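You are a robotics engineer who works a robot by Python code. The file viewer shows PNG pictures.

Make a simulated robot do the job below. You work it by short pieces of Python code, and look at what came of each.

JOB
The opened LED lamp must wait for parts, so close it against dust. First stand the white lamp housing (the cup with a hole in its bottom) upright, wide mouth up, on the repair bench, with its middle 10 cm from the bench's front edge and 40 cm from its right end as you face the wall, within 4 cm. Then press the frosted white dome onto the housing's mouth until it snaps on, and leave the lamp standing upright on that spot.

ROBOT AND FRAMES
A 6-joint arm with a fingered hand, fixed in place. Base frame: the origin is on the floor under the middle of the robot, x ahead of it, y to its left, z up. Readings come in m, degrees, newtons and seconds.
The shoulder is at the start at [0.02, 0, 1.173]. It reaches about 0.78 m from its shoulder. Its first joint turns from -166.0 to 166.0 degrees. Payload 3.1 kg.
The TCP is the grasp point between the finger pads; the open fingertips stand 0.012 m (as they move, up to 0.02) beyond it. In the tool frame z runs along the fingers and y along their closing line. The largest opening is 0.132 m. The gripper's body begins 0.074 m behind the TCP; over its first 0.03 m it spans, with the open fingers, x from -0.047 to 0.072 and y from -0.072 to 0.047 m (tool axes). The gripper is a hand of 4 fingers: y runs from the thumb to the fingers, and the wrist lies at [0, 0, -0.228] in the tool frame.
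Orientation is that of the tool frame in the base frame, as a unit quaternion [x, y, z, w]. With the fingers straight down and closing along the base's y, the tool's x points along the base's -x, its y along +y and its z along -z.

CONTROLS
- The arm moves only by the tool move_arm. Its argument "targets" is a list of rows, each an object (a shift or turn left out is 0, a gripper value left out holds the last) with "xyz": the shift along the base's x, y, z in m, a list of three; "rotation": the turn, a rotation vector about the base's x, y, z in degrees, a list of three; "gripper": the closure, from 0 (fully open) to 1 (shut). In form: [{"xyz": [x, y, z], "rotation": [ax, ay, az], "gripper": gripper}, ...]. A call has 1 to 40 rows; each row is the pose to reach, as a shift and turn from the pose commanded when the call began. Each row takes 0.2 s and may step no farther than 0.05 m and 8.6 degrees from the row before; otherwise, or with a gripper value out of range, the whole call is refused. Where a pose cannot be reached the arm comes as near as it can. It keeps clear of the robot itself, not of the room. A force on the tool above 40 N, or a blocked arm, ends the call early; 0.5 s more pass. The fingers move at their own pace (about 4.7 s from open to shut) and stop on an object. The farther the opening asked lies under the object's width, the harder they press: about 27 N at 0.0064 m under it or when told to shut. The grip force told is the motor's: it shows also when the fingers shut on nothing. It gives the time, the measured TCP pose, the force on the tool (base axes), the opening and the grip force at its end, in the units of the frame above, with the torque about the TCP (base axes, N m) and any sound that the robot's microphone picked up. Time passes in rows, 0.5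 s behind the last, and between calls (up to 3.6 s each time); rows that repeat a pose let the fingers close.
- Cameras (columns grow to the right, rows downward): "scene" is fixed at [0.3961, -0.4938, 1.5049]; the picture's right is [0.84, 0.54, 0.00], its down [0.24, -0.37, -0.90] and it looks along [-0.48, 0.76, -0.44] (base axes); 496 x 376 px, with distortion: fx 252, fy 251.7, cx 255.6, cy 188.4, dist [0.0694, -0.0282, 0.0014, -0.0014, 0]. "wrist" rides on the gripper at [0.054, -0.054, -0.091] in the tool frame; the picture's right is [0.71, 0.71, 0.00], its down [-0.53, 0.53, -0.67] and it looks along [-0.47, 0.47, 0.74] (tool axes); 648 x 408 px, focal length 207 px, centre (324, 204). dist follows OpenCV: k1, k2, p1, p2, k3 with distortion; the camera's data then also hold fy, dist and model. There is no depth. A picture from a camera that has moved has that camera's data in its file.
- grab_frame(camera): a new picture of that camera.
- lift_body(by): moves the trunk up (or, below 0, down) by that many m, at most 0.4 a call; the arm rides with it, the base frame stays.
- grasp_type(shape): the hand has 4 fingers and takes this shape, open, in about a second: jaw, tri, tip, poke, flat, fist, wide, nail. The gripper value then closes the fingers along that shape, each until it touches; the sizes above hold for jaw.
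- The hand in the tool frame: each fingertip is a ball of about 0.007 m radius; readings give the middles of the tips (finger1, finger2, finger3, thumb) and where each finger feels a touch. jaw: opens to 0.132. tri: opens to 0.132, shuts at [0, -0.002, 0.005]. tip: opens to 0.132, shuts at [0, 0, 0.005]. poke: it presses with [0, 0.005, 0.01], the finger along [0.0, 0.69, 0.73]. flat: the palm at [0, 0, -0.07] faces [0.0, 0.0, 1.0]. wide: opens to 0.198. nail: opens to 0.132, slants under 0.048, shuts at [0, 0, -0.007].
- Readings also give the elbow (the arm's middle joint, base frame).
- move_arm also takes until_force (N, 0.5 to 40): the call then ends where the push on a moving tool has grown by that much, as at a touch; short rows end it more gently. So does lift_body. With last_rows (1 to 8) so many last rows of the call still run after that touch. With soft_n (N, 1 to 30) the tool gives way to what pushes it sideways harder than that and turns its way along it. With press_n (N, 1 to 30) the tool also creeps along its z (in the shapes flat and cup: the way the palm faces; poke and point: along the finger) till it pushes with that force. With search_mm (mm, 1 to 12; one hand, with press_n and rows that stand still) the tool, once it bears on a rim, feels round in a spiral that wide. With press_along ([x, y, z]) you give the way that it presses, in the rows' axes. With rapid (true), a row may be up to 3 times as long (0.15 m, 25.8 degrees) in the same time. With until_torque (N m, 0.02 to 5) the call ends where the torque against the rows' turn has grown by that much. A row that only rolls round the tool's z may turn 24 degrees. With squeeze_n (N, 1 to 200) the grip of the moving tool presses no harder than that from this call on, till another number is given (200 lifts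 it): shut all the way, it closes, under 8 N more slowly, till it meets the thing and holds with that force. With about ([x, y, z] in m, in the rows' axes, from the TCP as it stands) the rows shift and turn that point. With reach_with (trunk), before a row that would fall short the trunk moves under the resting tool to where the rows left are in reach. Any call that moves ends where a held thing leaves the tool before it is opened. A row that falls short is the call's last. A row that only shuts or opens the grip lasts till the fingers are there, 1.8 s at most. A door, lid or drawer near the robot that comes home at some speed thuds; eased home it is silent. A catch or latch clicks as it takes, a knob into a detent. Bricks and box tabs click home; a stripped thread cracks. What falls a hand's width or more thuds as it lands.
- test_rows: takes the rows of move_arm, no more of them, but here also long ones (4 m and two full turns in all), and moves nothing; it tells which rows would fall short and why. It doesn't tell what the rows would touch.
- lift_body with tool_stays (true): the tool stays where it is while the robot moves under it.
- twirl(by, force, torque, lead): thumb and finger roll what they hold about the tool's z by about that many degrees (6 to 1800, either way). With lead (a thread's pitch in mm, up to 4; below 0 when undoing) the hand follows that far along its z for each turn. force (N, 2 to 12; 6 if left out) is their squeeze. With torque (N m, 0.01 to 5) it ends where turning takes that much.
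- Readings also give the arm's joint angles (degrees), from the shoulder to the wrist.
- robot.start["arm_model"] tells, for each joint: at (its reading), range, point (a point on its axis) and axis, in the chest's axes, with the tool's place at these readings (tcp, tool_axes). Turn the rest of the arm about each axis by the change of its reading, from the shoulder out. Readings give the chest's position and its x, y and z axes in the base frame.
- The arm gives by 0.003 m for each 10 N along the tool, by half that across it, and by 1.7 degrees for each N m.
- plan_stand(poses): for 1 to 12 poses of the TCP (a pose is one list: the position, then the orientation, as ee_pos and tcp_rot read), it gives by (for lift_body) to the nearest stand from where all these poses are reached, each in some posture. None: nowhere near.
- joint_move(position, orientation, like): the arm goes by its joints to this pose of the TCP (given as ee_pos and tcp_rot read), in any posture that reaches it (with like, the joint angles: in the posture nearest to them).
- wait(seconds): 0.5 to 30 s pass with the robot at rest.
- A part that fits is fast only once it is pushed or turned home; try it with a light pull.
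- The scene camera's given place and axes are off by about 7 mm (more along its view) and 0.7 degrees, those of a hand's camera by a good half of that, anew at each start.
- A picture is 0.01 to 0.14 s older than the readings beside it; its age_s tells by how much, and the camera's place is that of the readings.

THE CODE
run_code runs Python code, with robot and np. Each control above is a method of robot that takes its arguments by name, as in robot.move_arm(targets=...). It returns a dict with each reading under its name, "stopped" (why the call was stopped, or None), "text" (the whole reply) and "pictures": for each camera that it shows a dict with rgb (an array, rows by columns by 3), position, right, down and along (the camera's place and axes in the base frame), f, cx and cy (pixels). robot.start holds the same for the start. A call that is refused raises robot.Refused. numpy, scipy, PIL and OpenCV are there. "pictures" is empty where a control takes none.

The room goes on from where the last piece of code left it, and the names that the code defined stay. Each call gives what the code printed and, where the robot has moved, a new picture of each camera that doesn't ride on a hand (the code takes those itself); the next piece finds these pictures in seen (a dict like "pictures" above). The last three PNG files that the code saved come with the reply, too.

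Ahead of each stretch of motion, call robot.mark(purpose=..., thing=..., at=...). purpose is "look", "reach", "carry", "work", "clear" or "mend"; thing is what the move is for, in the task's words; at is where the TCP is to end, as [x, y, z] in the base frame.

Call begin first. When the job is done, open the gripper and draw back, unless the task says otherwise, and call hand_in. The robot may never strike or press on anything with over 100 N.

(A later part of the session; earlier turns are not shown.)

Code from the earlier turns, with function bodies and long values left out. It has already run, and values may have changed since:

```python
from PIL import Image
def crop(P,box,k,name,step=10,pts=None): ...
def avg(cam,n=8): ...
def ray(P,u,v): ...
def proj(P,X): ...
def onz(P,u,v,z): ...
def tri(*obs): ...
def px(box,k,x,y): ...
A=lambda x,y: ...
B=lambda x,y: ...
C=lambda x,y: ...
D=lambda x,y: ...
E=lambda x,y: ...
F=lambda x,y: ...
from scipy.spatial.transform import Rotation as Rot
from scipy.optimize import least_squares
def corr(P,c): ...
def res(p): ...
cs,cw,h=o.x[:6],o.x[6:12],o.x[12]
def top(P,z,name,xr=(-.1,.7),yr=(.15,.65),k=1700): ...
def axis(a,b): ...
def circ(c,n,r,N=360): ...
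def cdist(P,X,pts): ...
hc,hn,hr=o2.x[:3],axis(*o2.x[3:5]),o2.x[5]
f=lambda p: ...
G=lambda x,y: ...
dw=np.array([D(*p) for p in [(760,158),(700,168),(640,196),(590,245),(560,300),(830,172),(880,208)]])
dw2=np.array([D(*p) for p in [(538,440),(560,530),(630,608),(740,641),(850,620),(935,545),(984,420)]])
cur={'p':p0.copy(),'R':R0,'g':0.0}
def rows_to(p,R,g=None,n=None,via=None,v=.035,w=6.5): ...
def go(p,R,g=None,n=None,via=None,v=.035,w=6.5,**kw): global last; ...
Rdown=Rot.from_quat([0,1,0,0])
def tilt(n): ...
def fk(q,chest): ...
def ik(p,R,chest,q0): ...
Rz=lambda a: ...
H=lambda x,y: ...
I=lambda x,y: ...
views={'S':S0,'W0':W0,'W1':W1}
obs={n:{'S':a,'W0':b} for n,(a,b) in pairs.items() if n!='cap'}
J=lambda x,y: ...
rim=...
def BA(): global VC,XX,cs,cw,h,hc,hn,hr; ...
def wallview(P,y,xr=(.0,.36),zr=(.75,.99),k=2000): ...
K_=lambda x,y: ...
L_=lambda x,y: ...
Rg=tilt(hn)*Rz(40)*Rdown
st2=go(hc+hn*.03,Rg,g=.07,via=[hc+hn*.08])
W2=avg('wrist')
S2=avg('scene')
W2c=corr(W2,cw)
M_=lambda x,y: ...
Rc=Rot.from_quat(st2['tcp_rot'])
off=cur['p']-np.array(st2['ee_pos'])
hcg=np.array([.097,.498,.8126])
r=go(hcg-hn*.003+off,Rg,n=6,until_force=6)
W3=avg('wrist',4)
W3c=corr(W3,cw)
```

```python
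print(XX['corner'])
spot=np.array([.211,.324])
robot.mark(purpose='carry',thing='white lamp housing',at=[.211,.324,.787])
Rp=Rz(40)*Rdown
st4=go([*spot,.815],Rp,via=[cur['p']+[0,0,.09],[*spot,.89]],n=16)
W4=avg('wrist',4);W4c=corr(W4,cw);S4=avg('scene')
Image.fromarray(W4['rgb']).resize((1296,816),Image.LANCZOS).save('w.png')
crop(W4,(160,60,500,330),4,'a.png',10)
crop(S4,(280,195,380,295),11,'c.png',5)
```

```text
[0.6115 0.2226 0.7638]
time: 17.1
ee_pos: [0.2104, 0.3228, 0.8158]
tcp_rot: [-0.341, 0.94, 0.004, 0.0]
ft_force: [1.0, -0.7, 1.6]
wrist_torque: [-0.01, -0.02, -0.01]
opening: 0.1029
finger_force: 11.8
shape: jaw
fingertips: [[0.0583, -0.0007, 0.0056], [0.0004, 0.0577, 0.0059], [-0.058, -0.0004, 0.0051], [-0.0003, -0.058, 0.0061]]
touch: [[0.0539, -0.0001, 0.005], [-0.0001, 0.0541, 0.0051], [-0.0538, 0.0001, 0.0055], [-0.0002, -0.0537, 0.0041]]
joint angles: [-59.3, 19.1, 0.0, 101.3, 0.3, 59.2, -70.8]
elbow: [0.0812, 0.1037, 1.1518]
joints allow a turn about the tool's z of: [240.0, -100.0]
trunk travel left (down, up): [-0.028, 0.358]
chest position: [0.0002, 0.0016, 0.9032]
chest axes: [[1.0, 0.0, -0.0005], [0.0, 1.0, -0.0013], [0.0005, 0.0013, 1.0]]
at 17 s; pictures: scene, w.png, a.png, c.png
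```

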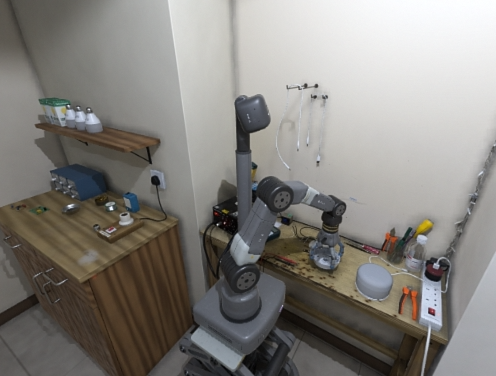

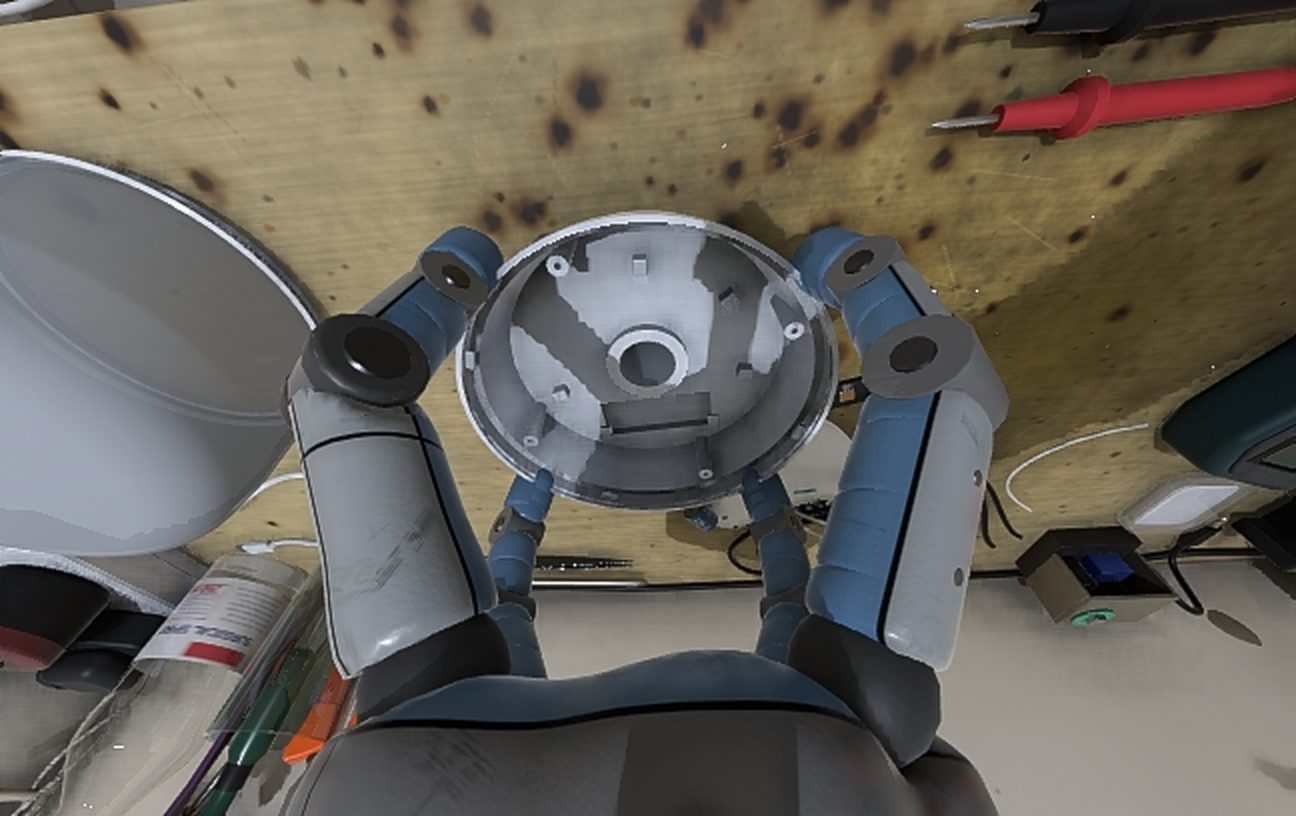

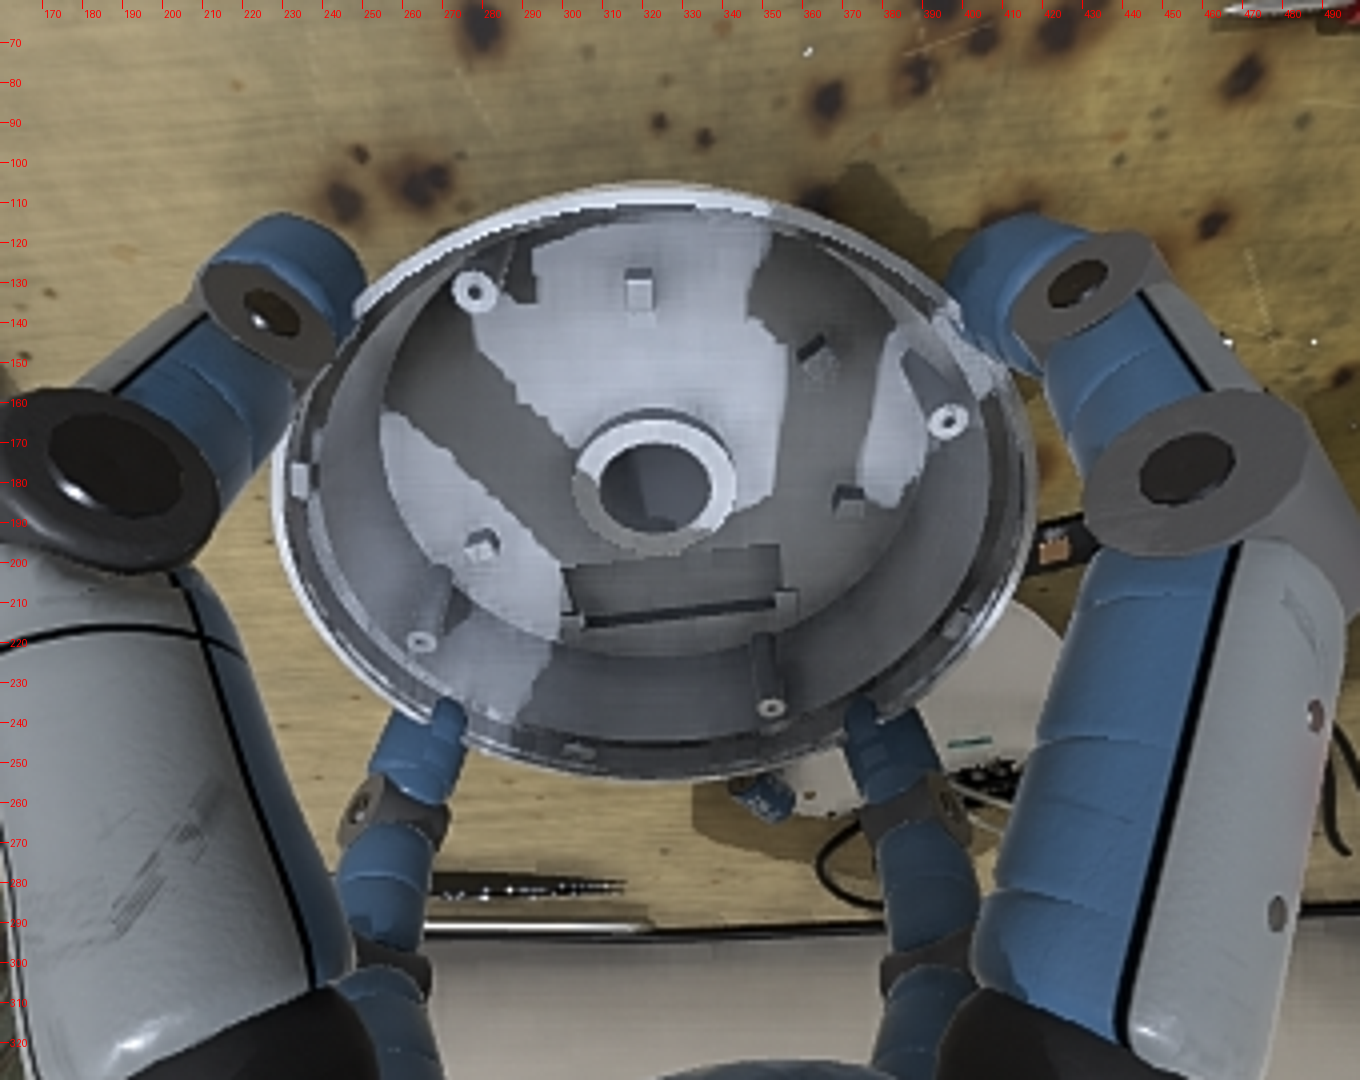

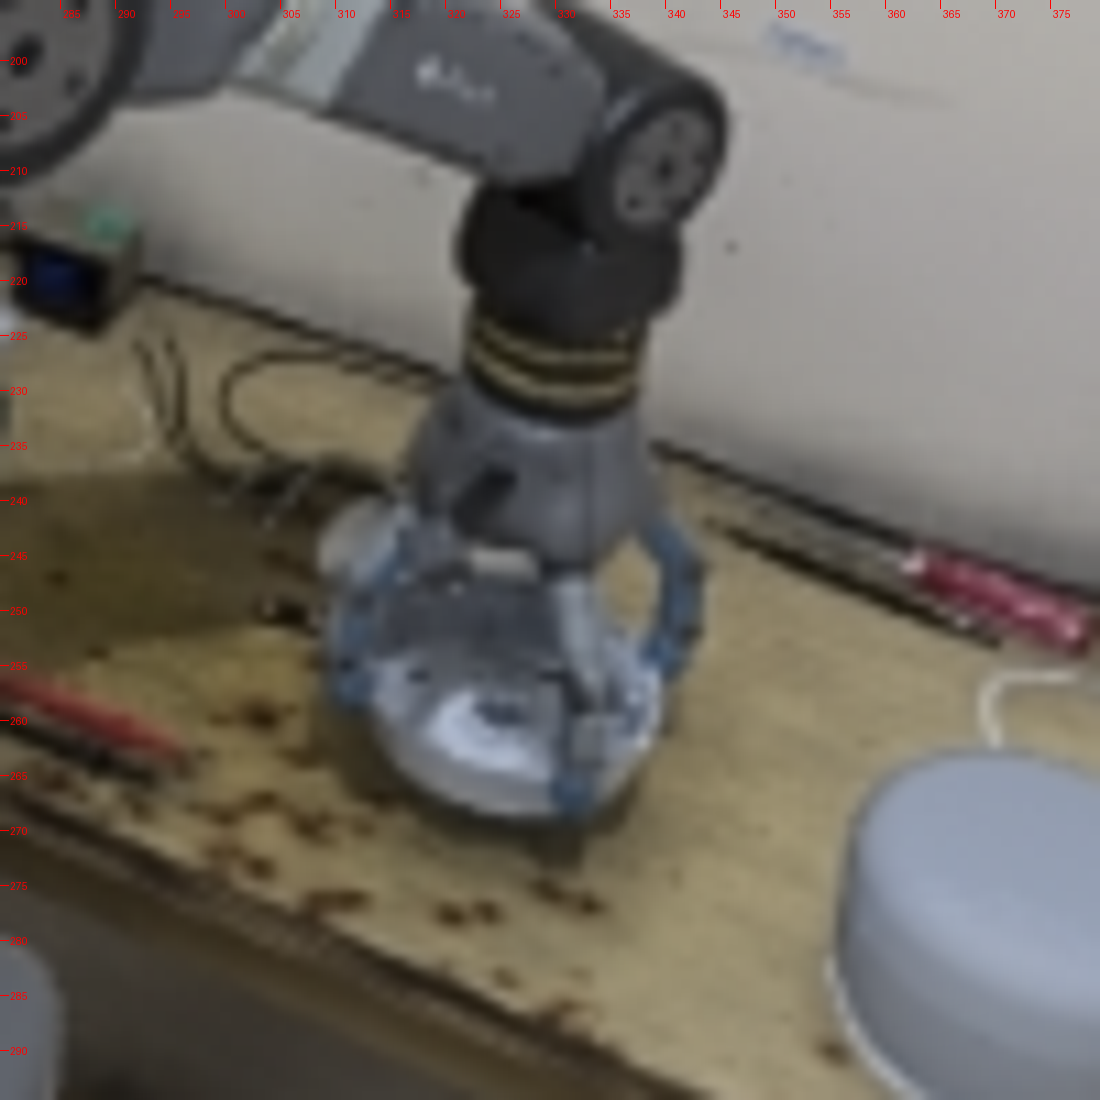

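```python
st5=go([*spot,.778],Rp,n=10,until_force=3)
W5=avg('wrist',4);W5c=corr(W5,cw);S5=avg('scene')
crop(W5,(160,60,500,330),4,'a.png',10)
crop(S5,(280,195,380,295),11,'c.png',5)
```

```text
time: 18.1
ee_pos: [0.2103, 0.323, 0.8158]
tcp_rot: [-0.341, 0.94, 0.004, 0.0]
ft_force: [-0.1, -0.1, 1.5]
wrist_torque: [-0.04, -0.02, 0.01]
opening: 0.103
finger_force: 11.9
shape: jaw
fingertips: [[0.0583, -0.0007, 0.0056], [0.0004, 0.0577, 0.0059], [-0.058, -0.0004, 0.0051], [-0.0003, -0.058, 0.0061]]
touch: [[0.0537, 0.0001, 0.0051], [-0.0003, 0.0535, 0.0054], [-0.0534, -0.0003, 0.0046], [0.0002, -0.0536, 0.0035]]
joint angles: [-59.3, 19.1, 0.0, 101.2, 0.3, 59.3, -70.7]
elbow: [0.0812, 0.1037, 1.1518]
joints allow a turn about the tool's z of: [240.0, -100.0]
trunk travel left (down, up): [-0.029, 0.357]
chest position: [0.0002, 0.0016, 0.9031]
chest axes: [[1.0, 0.0, -0.0005], [0.0, 1.0, -0.0014], [0.0005, 0.0014, 1.0]]
stopped in row 3: the force on the tool changed by as much as was asked; the commanded pose now lies on the row's line, as far along as the tool got
at 18 s; pictures: scene, a.png, c.png
```

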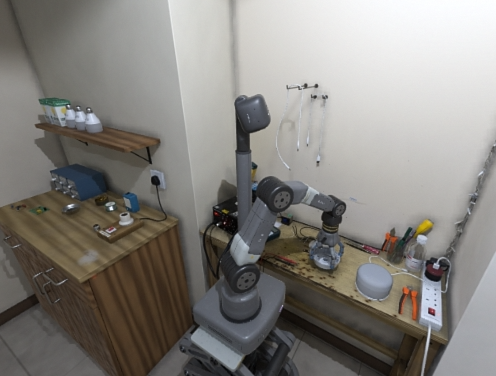

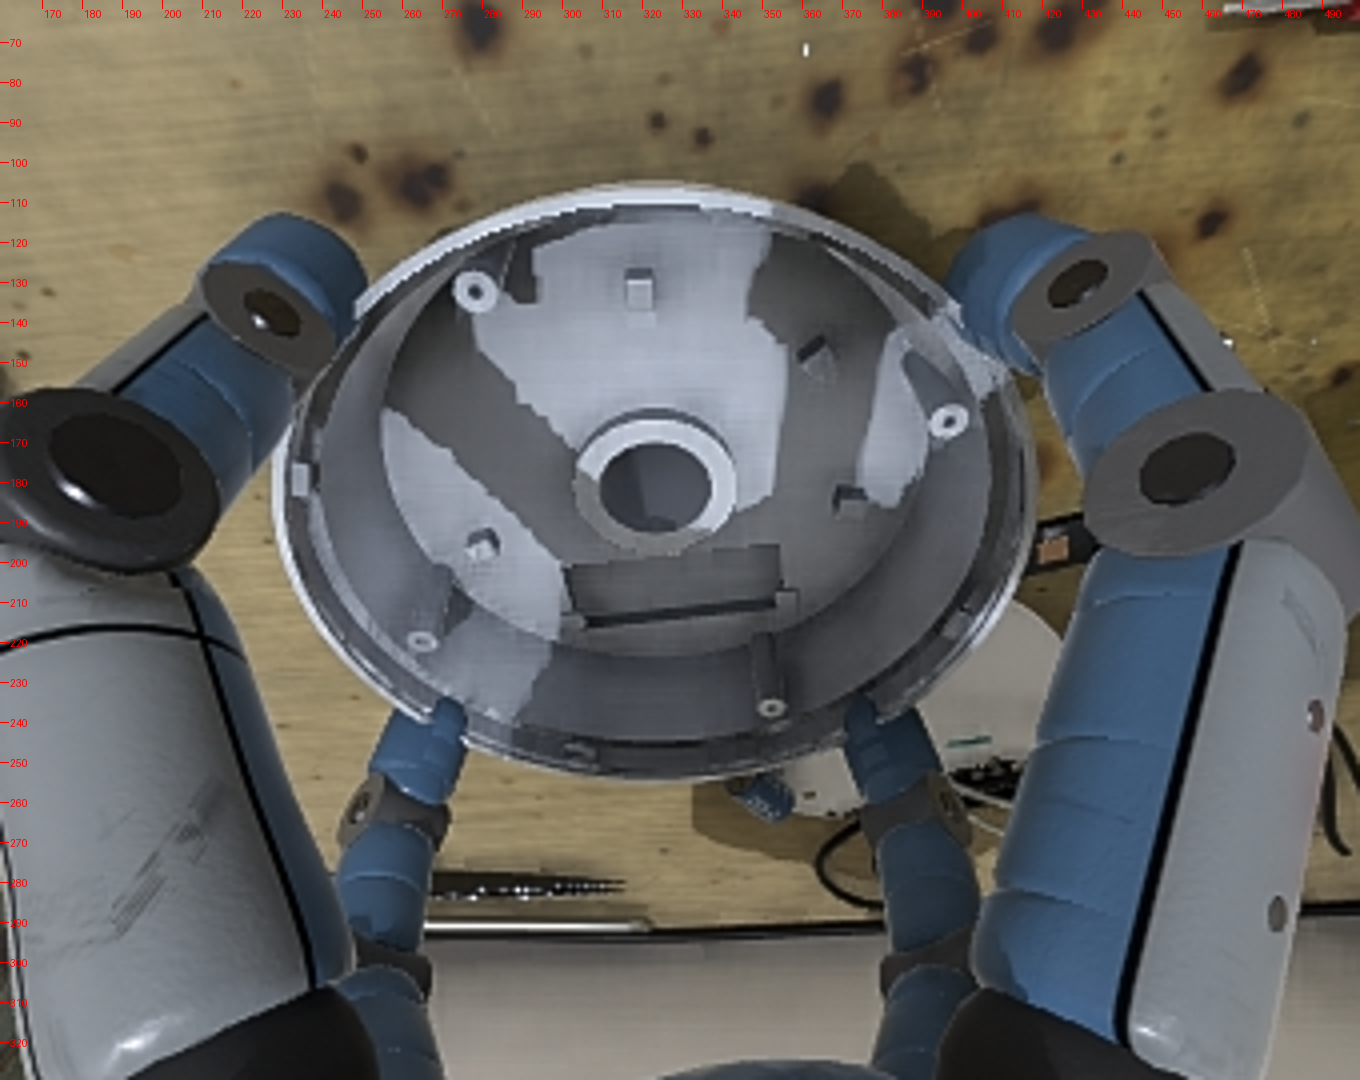

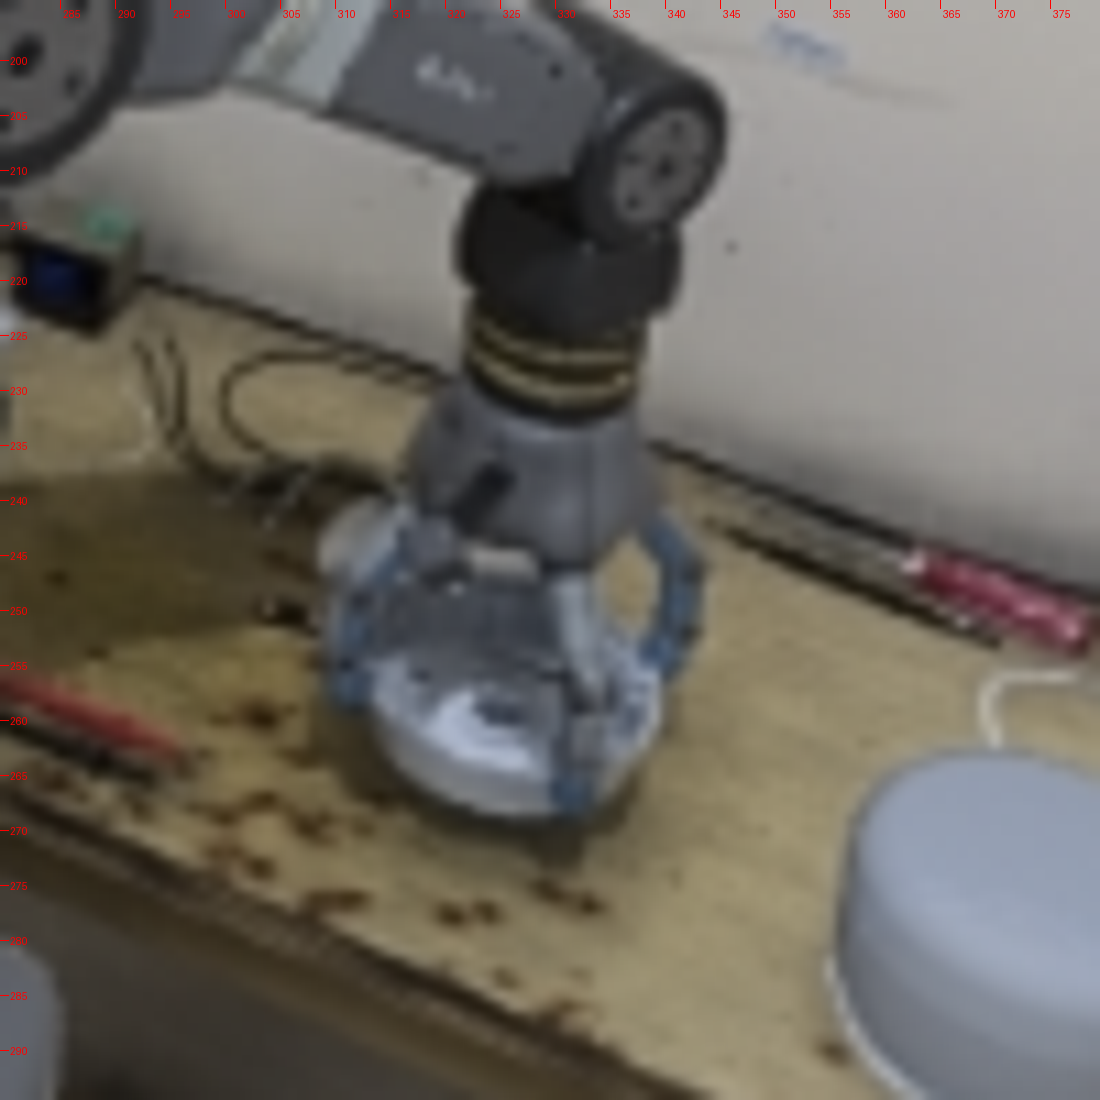

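```python
# housing model from the first pose
Rh0=tilt(hn);mod={n:Rh0.inv().apply(XX[n]-hc) for n in ('p1','p2','p3','p4','hole')}
def fit_h(P,pts,rimpts,init):
    def f(p):
        R=Rot.from_rotvec(p[3:6]);n=R.apply([0,0,1])
        return np.r_[(proj(P,np.array([p[:3]+R.apply(mod[k]) for k in pts]))-np.array(list(pts.values()))).ravel(),cdist(P,circ(p[:3],n,hr),rimpts)]
    o=least_squares(f,init,x_scale=[.01]*3+[.1]*3);n=Rot.from_rotvec(o.x[3:]).apply([0,0,1])
    print(o.x,'axis',n,'tilt',np.degrees(np.arccos(n[2])),'rms',np.sqrt((o.fun**2).mean()));return o.x
x5=fit_h(W5c,{'p1':M_(476,291),'p2':M_(949,421),'p3':M_(771,708),'p4':M_(422,641),'hole':M_(656,488)},np.array([M_(*p) for p in [(660,185),(540,203),(420,255),(272,480),(296,595),(360,685),(540,766),(660,780),(780,762),(950,678),(1015,585),(1037,480),(900,258),(780,202)]]),[.21,.323,.818,0,0,0])
r=robot.wait(seconds=1.0);print(r['text'])
crop(S5,(302,240,347,280),26,'c.png',5,[(proj(VC['S'],circ(x5[:3],np.array([0,0,1.]),hr,60)),'red'),(proj(VC['S'],circ(x5[:3]-[0,0,.0265],np.array([0,0,1.]),.0457,60)),'lime'),(proj(VC['S'],circ([*x5[:2],h],np.array([0,0,1.]),.014,30)),'yellow')])
crop(W5,(0,0,648,240),2,'a.png',20,[(proj(W5c,np.array([XX[n] for n in XX if n[0]=='m'])),'lime')])
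```

```text
[ 0.2097  0.3221  0.8185 -0.0109 -0.0072  0.0503] axis [-0.0075  0.0107  0.9999] tilt 0.7488709592374707 rms 0.6527216620601969
time: 19.1
ee_pos: [0.2108, 0.3228, 0.8156]
tcp_rot: [-0.341, 0.94, 0.004, 0.0]
ft_force: [-0.8, 0.5, 0.6]
mean force: [-0.4, -0.1, 0.95]
wrist_torque: [0.01, 0.03, -0.01]
opening: 0.103
finger_force: 11.9
shape: jaw
fingertips: [[0.0583, -0.0007, 0.0056], [0.0004, 0.0577, 0.0059], [-0.058, -0.0004, 0.0051], [-0.0003, -0.058, 0.0061]]
touch: [[0.0542, 0.0002, 0.005], [-0.0002, 0.0539, 0.0056], [-0.0533, 0.0001, 0.0045], [-0.0001, -0.0544, 0.0036]]
joint angles: [-59.2, 19.2, 0.0, 101.1, 0.3, 59.3, -70.9]
elbow: [0.0812, 0.1037, 1.1518]
trunk travel left (down, up): [-0.029, 0.357]
chest position: [0.0001, 0.0018, 0.9031]
chest axes: [[1.0, 0.0, -0.0005], [0.0, 1.0, -0.0015], [0.0005, 0.0015, 1.0]]
at 19 s; pictures: scene, c.png, a.png
```

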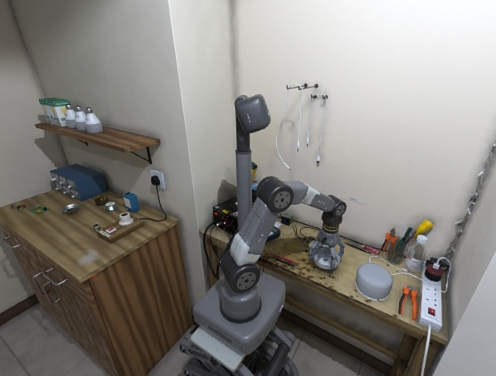

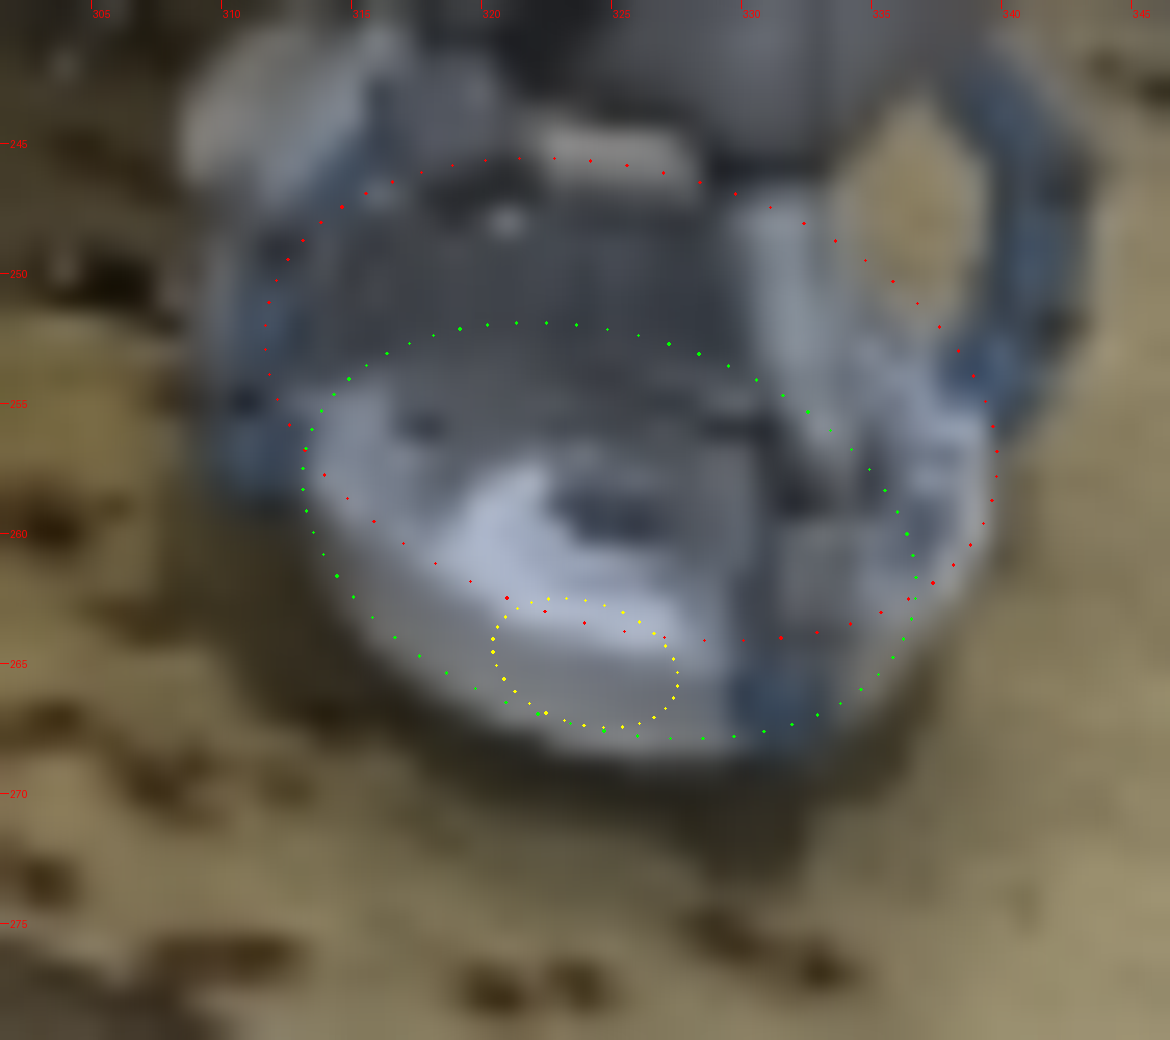

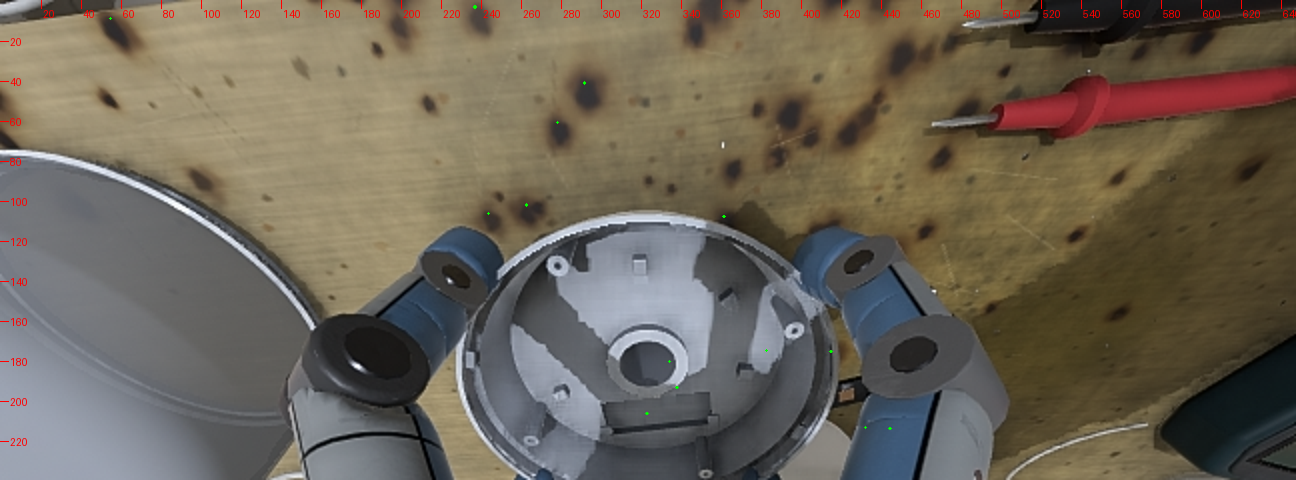

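```python
robot.mark(purpose='clear',thing='white lamp housing',at=[.211,.323,.816])
st6=robot.move_arm(targets=[{'gripper':0.0}]);cur['g']=0.0;print(st6['text'])
W6=avg('wrist',6);W6c=corr(W6,cw);S6=avg('scene')
crop(W6,(160,60,500,330),4,'a.png',10,[(proj(W6c,circ(x5[:3],np.array([0,0,1.]),hr,90)),'red')])
crop(W6,(0,0,330,300),4,'b.png',10)
crop(S6,(348,255,400,307),22,'c.png',5)
```

```text
time: 20.2
ee_pos: [0.211, 0.3228, 0.8153]
tcp_rot: [-0.341, 0.94, 0.004, 0.0]
ft_force: [0.5, 0.6, 0.1]
mean force: [-0.08, -0.13, 0.31]
wrist_torque: [-0.04, -0.03, -0.03]
opening: 0.1321
finger_force: 0.2
shape: jaw
fingertips: [[0.0727, 0.0001, 0.0051], [-0.0008, 0.073, 0.0044], [-0.0727, 0.0002, 0.0048], [0.0001, -0.0733, 0.0061]]
joint angles: [-59.2, 19.2, 0.0, 101.1, 0.3, 59.3, -70.9]
elbow: [0.0837, 0.1041, 1.1522]
joints allow a turn about the tool's z of: [240.0, -100.0]
trunk travel left (down, up): [-0.029, 0.357]
chest position: [0.0002, 0.0018, 0.9031]
chest axes: [[1.0, 0.0, -0.0006], [0.0, 1.0, -0.0015], [0.0006, 0.0015, 1.0]]
at 20 s; pictures: scene, a.png, b.png, c.png
```

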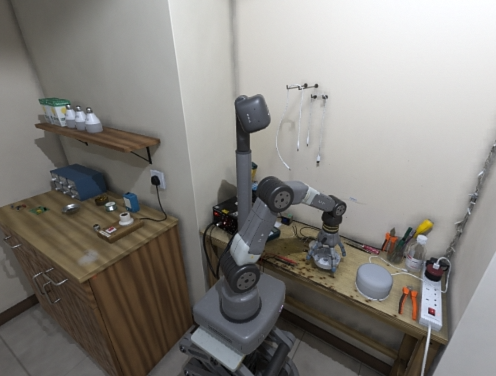

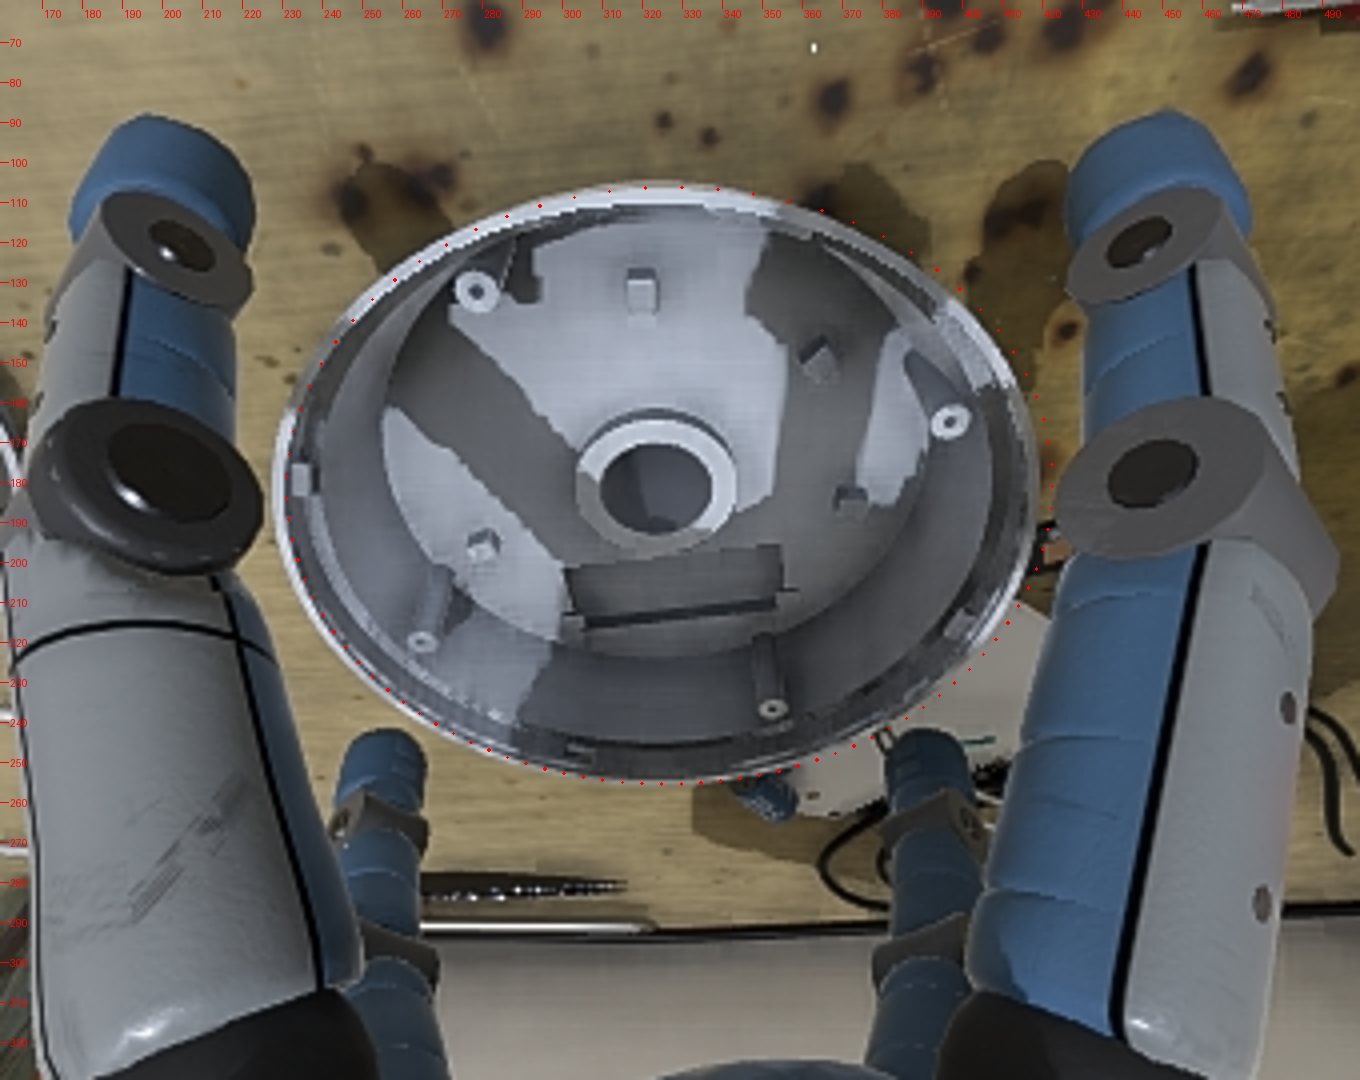

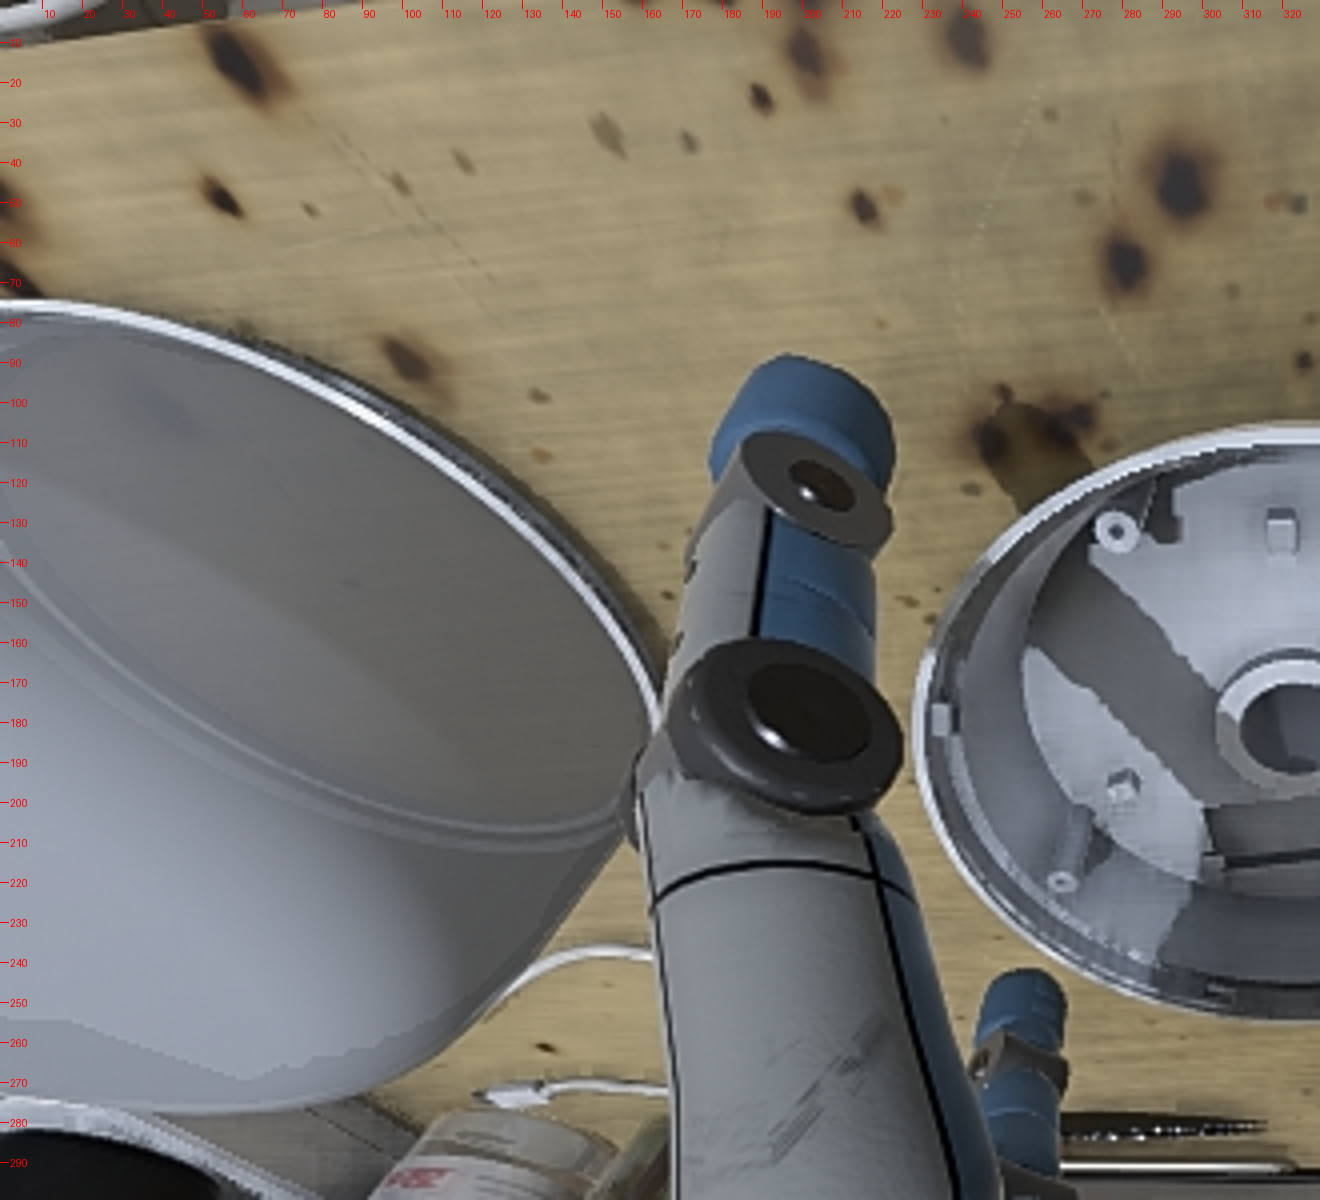

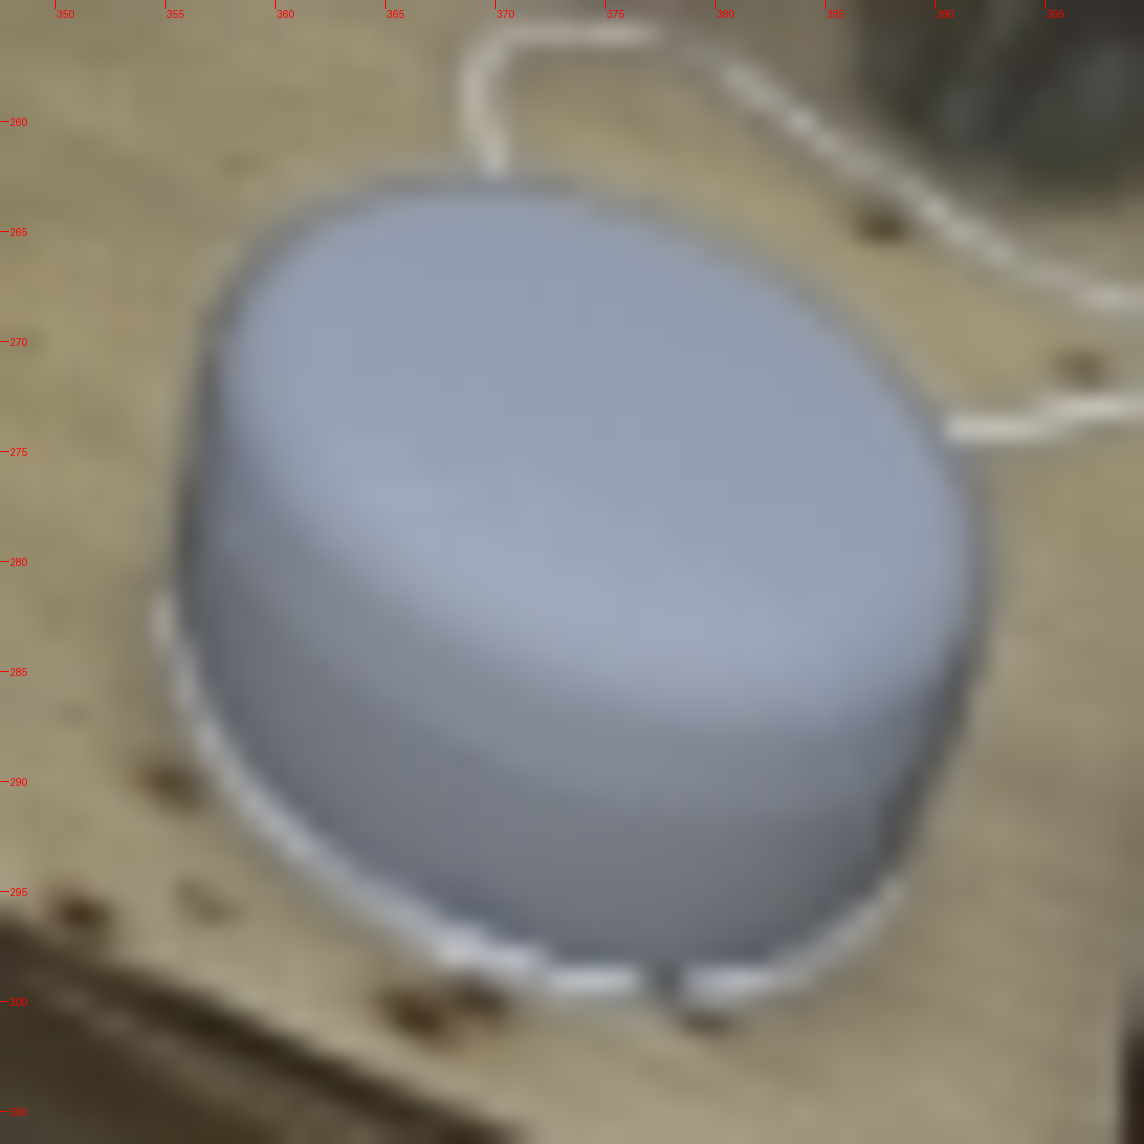

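```python
N_=lambda x,y:px((0,0),4,x,y);O_=lambda x,y:px((348,255),22,x,y)
views['W6']=W6
for n,xy in {'m2':(240,62),'m6':(1126,264),'m7':(1182,184),'m13':(967,42),'m12':(546,1047)}.items(): obs[n]['W6']=N_(*xy)
obs['m19']={'W0':C(203,510),'W6':N_(222,197),'S':O_(204,903)};obs['m20']={'W0':C(285,548),'W6':N_(406,360),'S':O_(170,783)};obs['m21']={'W0':C(521,231),'W6':N_(864,208)};obs['m22']={'W0':C(460,214),'W6':N_(762,98)}
obs['d4']['W6']=M_(813,795)
BA()
Z=np.array([0,0,1.])
x6=fit_h(VC['W6'],{'p1':M_(477,291),'p2':M_(950,422),'p3':M_(773,708),'p4':M_(423,641),'hole':M_(657,488)},np.array([M_(*p) for p in [(660,185),(540,203),(420,255),(273,480),(297,595),(362,685),(540,767),(660,782),(780,765),(950,680),(1016,585),(1038,480),(900,258),(780,202)]]),[.21,.323,.818,0,0,0])
d6=np.array([N_(*p) for p in [(20,300),(150,318),(300,371),(430,440),(540,524),(610,603),(650,675)]])
ds=np.array([O_(*p) for p in [(152,620),(180,725),(260,835),(380,925),(500,980),(600,996),(740,997),(830,968),(900,905)]])
o6=least_squares(lambda p:np.concatenate([cdist(VC[v],circ(p[:3],Z,p[3]),q) for v,q in (('W0',dw),('S',ds),('W6',d6))]),[.39,.3,h,.055],x_scale=.01);print('dome ring',o6.x,o6.fun.round(1))
from scipy.spatial import ConvexHull
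def sil(P,c,r,ztop,rc,z0):
    X=np.vstack([circ([*c,z0],Z,r,90)]+[circ([*c,ztop-rc+rc*np.sin(a)],Z,r-rc+rc*np.cos(a),90) for a in np.linspace(0,np.pi/2,8)])
    return X[ConvexHull(proj(P,X)).vertices]
t6=np.array([N_(*p) for p in [(120,1108),(230,1113),(340,1098),(430,1058),(500,996),(570,905),(615,835)]])
t1=np.array([(30,65.5),(60,76.5),(85,78),(105,73),(125,59)])[1:]
ts=np.array([O_(*p) for p in [(172,500),(200,330),(250,245),(350,188),(480,172),(620,193),(760,255),(880,345),(960,460),(988,560),(968,700),(925,810)]])
o7=least_squares(lambda p:np.concatenate([cdist(VC[v],sil(VC[v],p[:2],p[2],p[3],p[4],h+.005),q) for v,q in (('W0',dw2),('S',ts),('W6',t6))]),[.39,.305,.055,.835,.012],x_scale=.01,diff_step=1e-4);print('dome',o7.x,o7.fun.round(1))
```

```text
cost 30.73912701002964 max 2.354105923309769 
cs [ 0.0009  0.0025 -0.     -0.0009  0.0024  0.0005] 
cw [ 0.0007 -0.0032 -0.005   0.0009  0.0029 -0.0007] [0.0009 0.0011 0.0012 0.0024 0.0023 0.0021] 
h 0.7619911912537324 0.0013546816835472001 
hc [0.0961 0.4997 0.8116] [0.001  0.0013 0.0012] [ 38.3984 -10.2525] 0.05390066159004258
[ 0.2102  0.3217  0.8162 -0.0035 -0.003   0.0527] axis [-0.0031  0.0035  1.    ] tilt 0.26534934141609007 rms 0.5658261209403375
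dome ring [0.3898 0.3051 0.7681 0.0557] [ 0.4  0.1  0.1 -0.1 -0.2  0.5  0.1  0.6  0.7  0.9  0.9  0.9  0.4  0.2
  0.2  0.4  0.1 -0.9 -0.7  0.3  0.7  0.1 -0.9]
dome [0.3885 0.3033 0.0566 0.8396 0.0143] [-0.3  0.3  0.5  0.2 -0.4  0.4  0.3  0.1 -0.3 -0.   0.2  0.1 -0.1  0.
 -0.   0.1 -0.  -0.6 -0.2  0.1 -0.1 -0.2 -0.3 -1.9 -0.2  2.7]
at 20 s; pictures: none, as the robot has not moved
```

```python
robot.mark(purpose='reach',thing='frosted white dome',at=[.389,.304,.818])
cur['p']=np.array([.211,.324,.815]);cur['R']=Rp
st7=go([.3895,.305,.862],Rp,via=[[.211,.324,.90],[.37,.307,.915]],n=13)
W7=avg('wrist',6);W7c=corr(W7,cw);S7=avg('scene')
crop(W7,(160,20,500,290),4,'a.png',10,[(proj(W7c,circ(o6.x[:3],Z,o6.x[3],90)),'red'),(proj(W7c,sil(W7c,o7.x[:2],*o7.x[2:],h+.005)),'yellow'),(proj(W7c,np.array([XX[n] for n in XX if n[0]=='m'])),'lime')])
crop(W7,(450,20,648,220),6,'b.png',10,[(proj(W7c,circ(x6[:3],Z,hr,90)),'red'),(proj(W7c,np.array([XX[n] for n in XX if n[0]=='m'])),'lime')])
crop(S7,(295,215,415,310),11,'c.png',5)
```

```text
time: 23.3
ee_pos: [0.3906, 0.3041, 0.8621]
tcp_rot: [-0.341, 0.94, 0.003, -0.001]
ft_force: [0.8, 0.2, -0.6]
wrist_torque: [0.01, 0.01, 0.01]
opening: 0.1321
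finger_force: 0.1
shape: jaw
fingertips: [[0.0727, 0.0001, 0.0051], [-0.0008, 0.073, 0.0044], [-0.0727, 0.0002, 0.0048], [0.0004, -0.0723, 0.0059]]
joint angles: [-39.2, 40.7, 0.0, 55.9, 0.4, 83.1, -90.8]
elbow: [0.1781, 0.1283, 1.0881]
joints allow a turn about the tool's z of: [260.0, -80.0]
trunk travel left (down, up): [-0.029, 0.357]
chest position: [0.0012, 0.0017, 0.9041]
chest axes: [[1.0, 0.0, -0.0011], [0.0, 1.0, -0.0016], [0.0011, 0.0016, 1.0]]
at 23 s; pictures: scene, a.png, b.png, c.png
```

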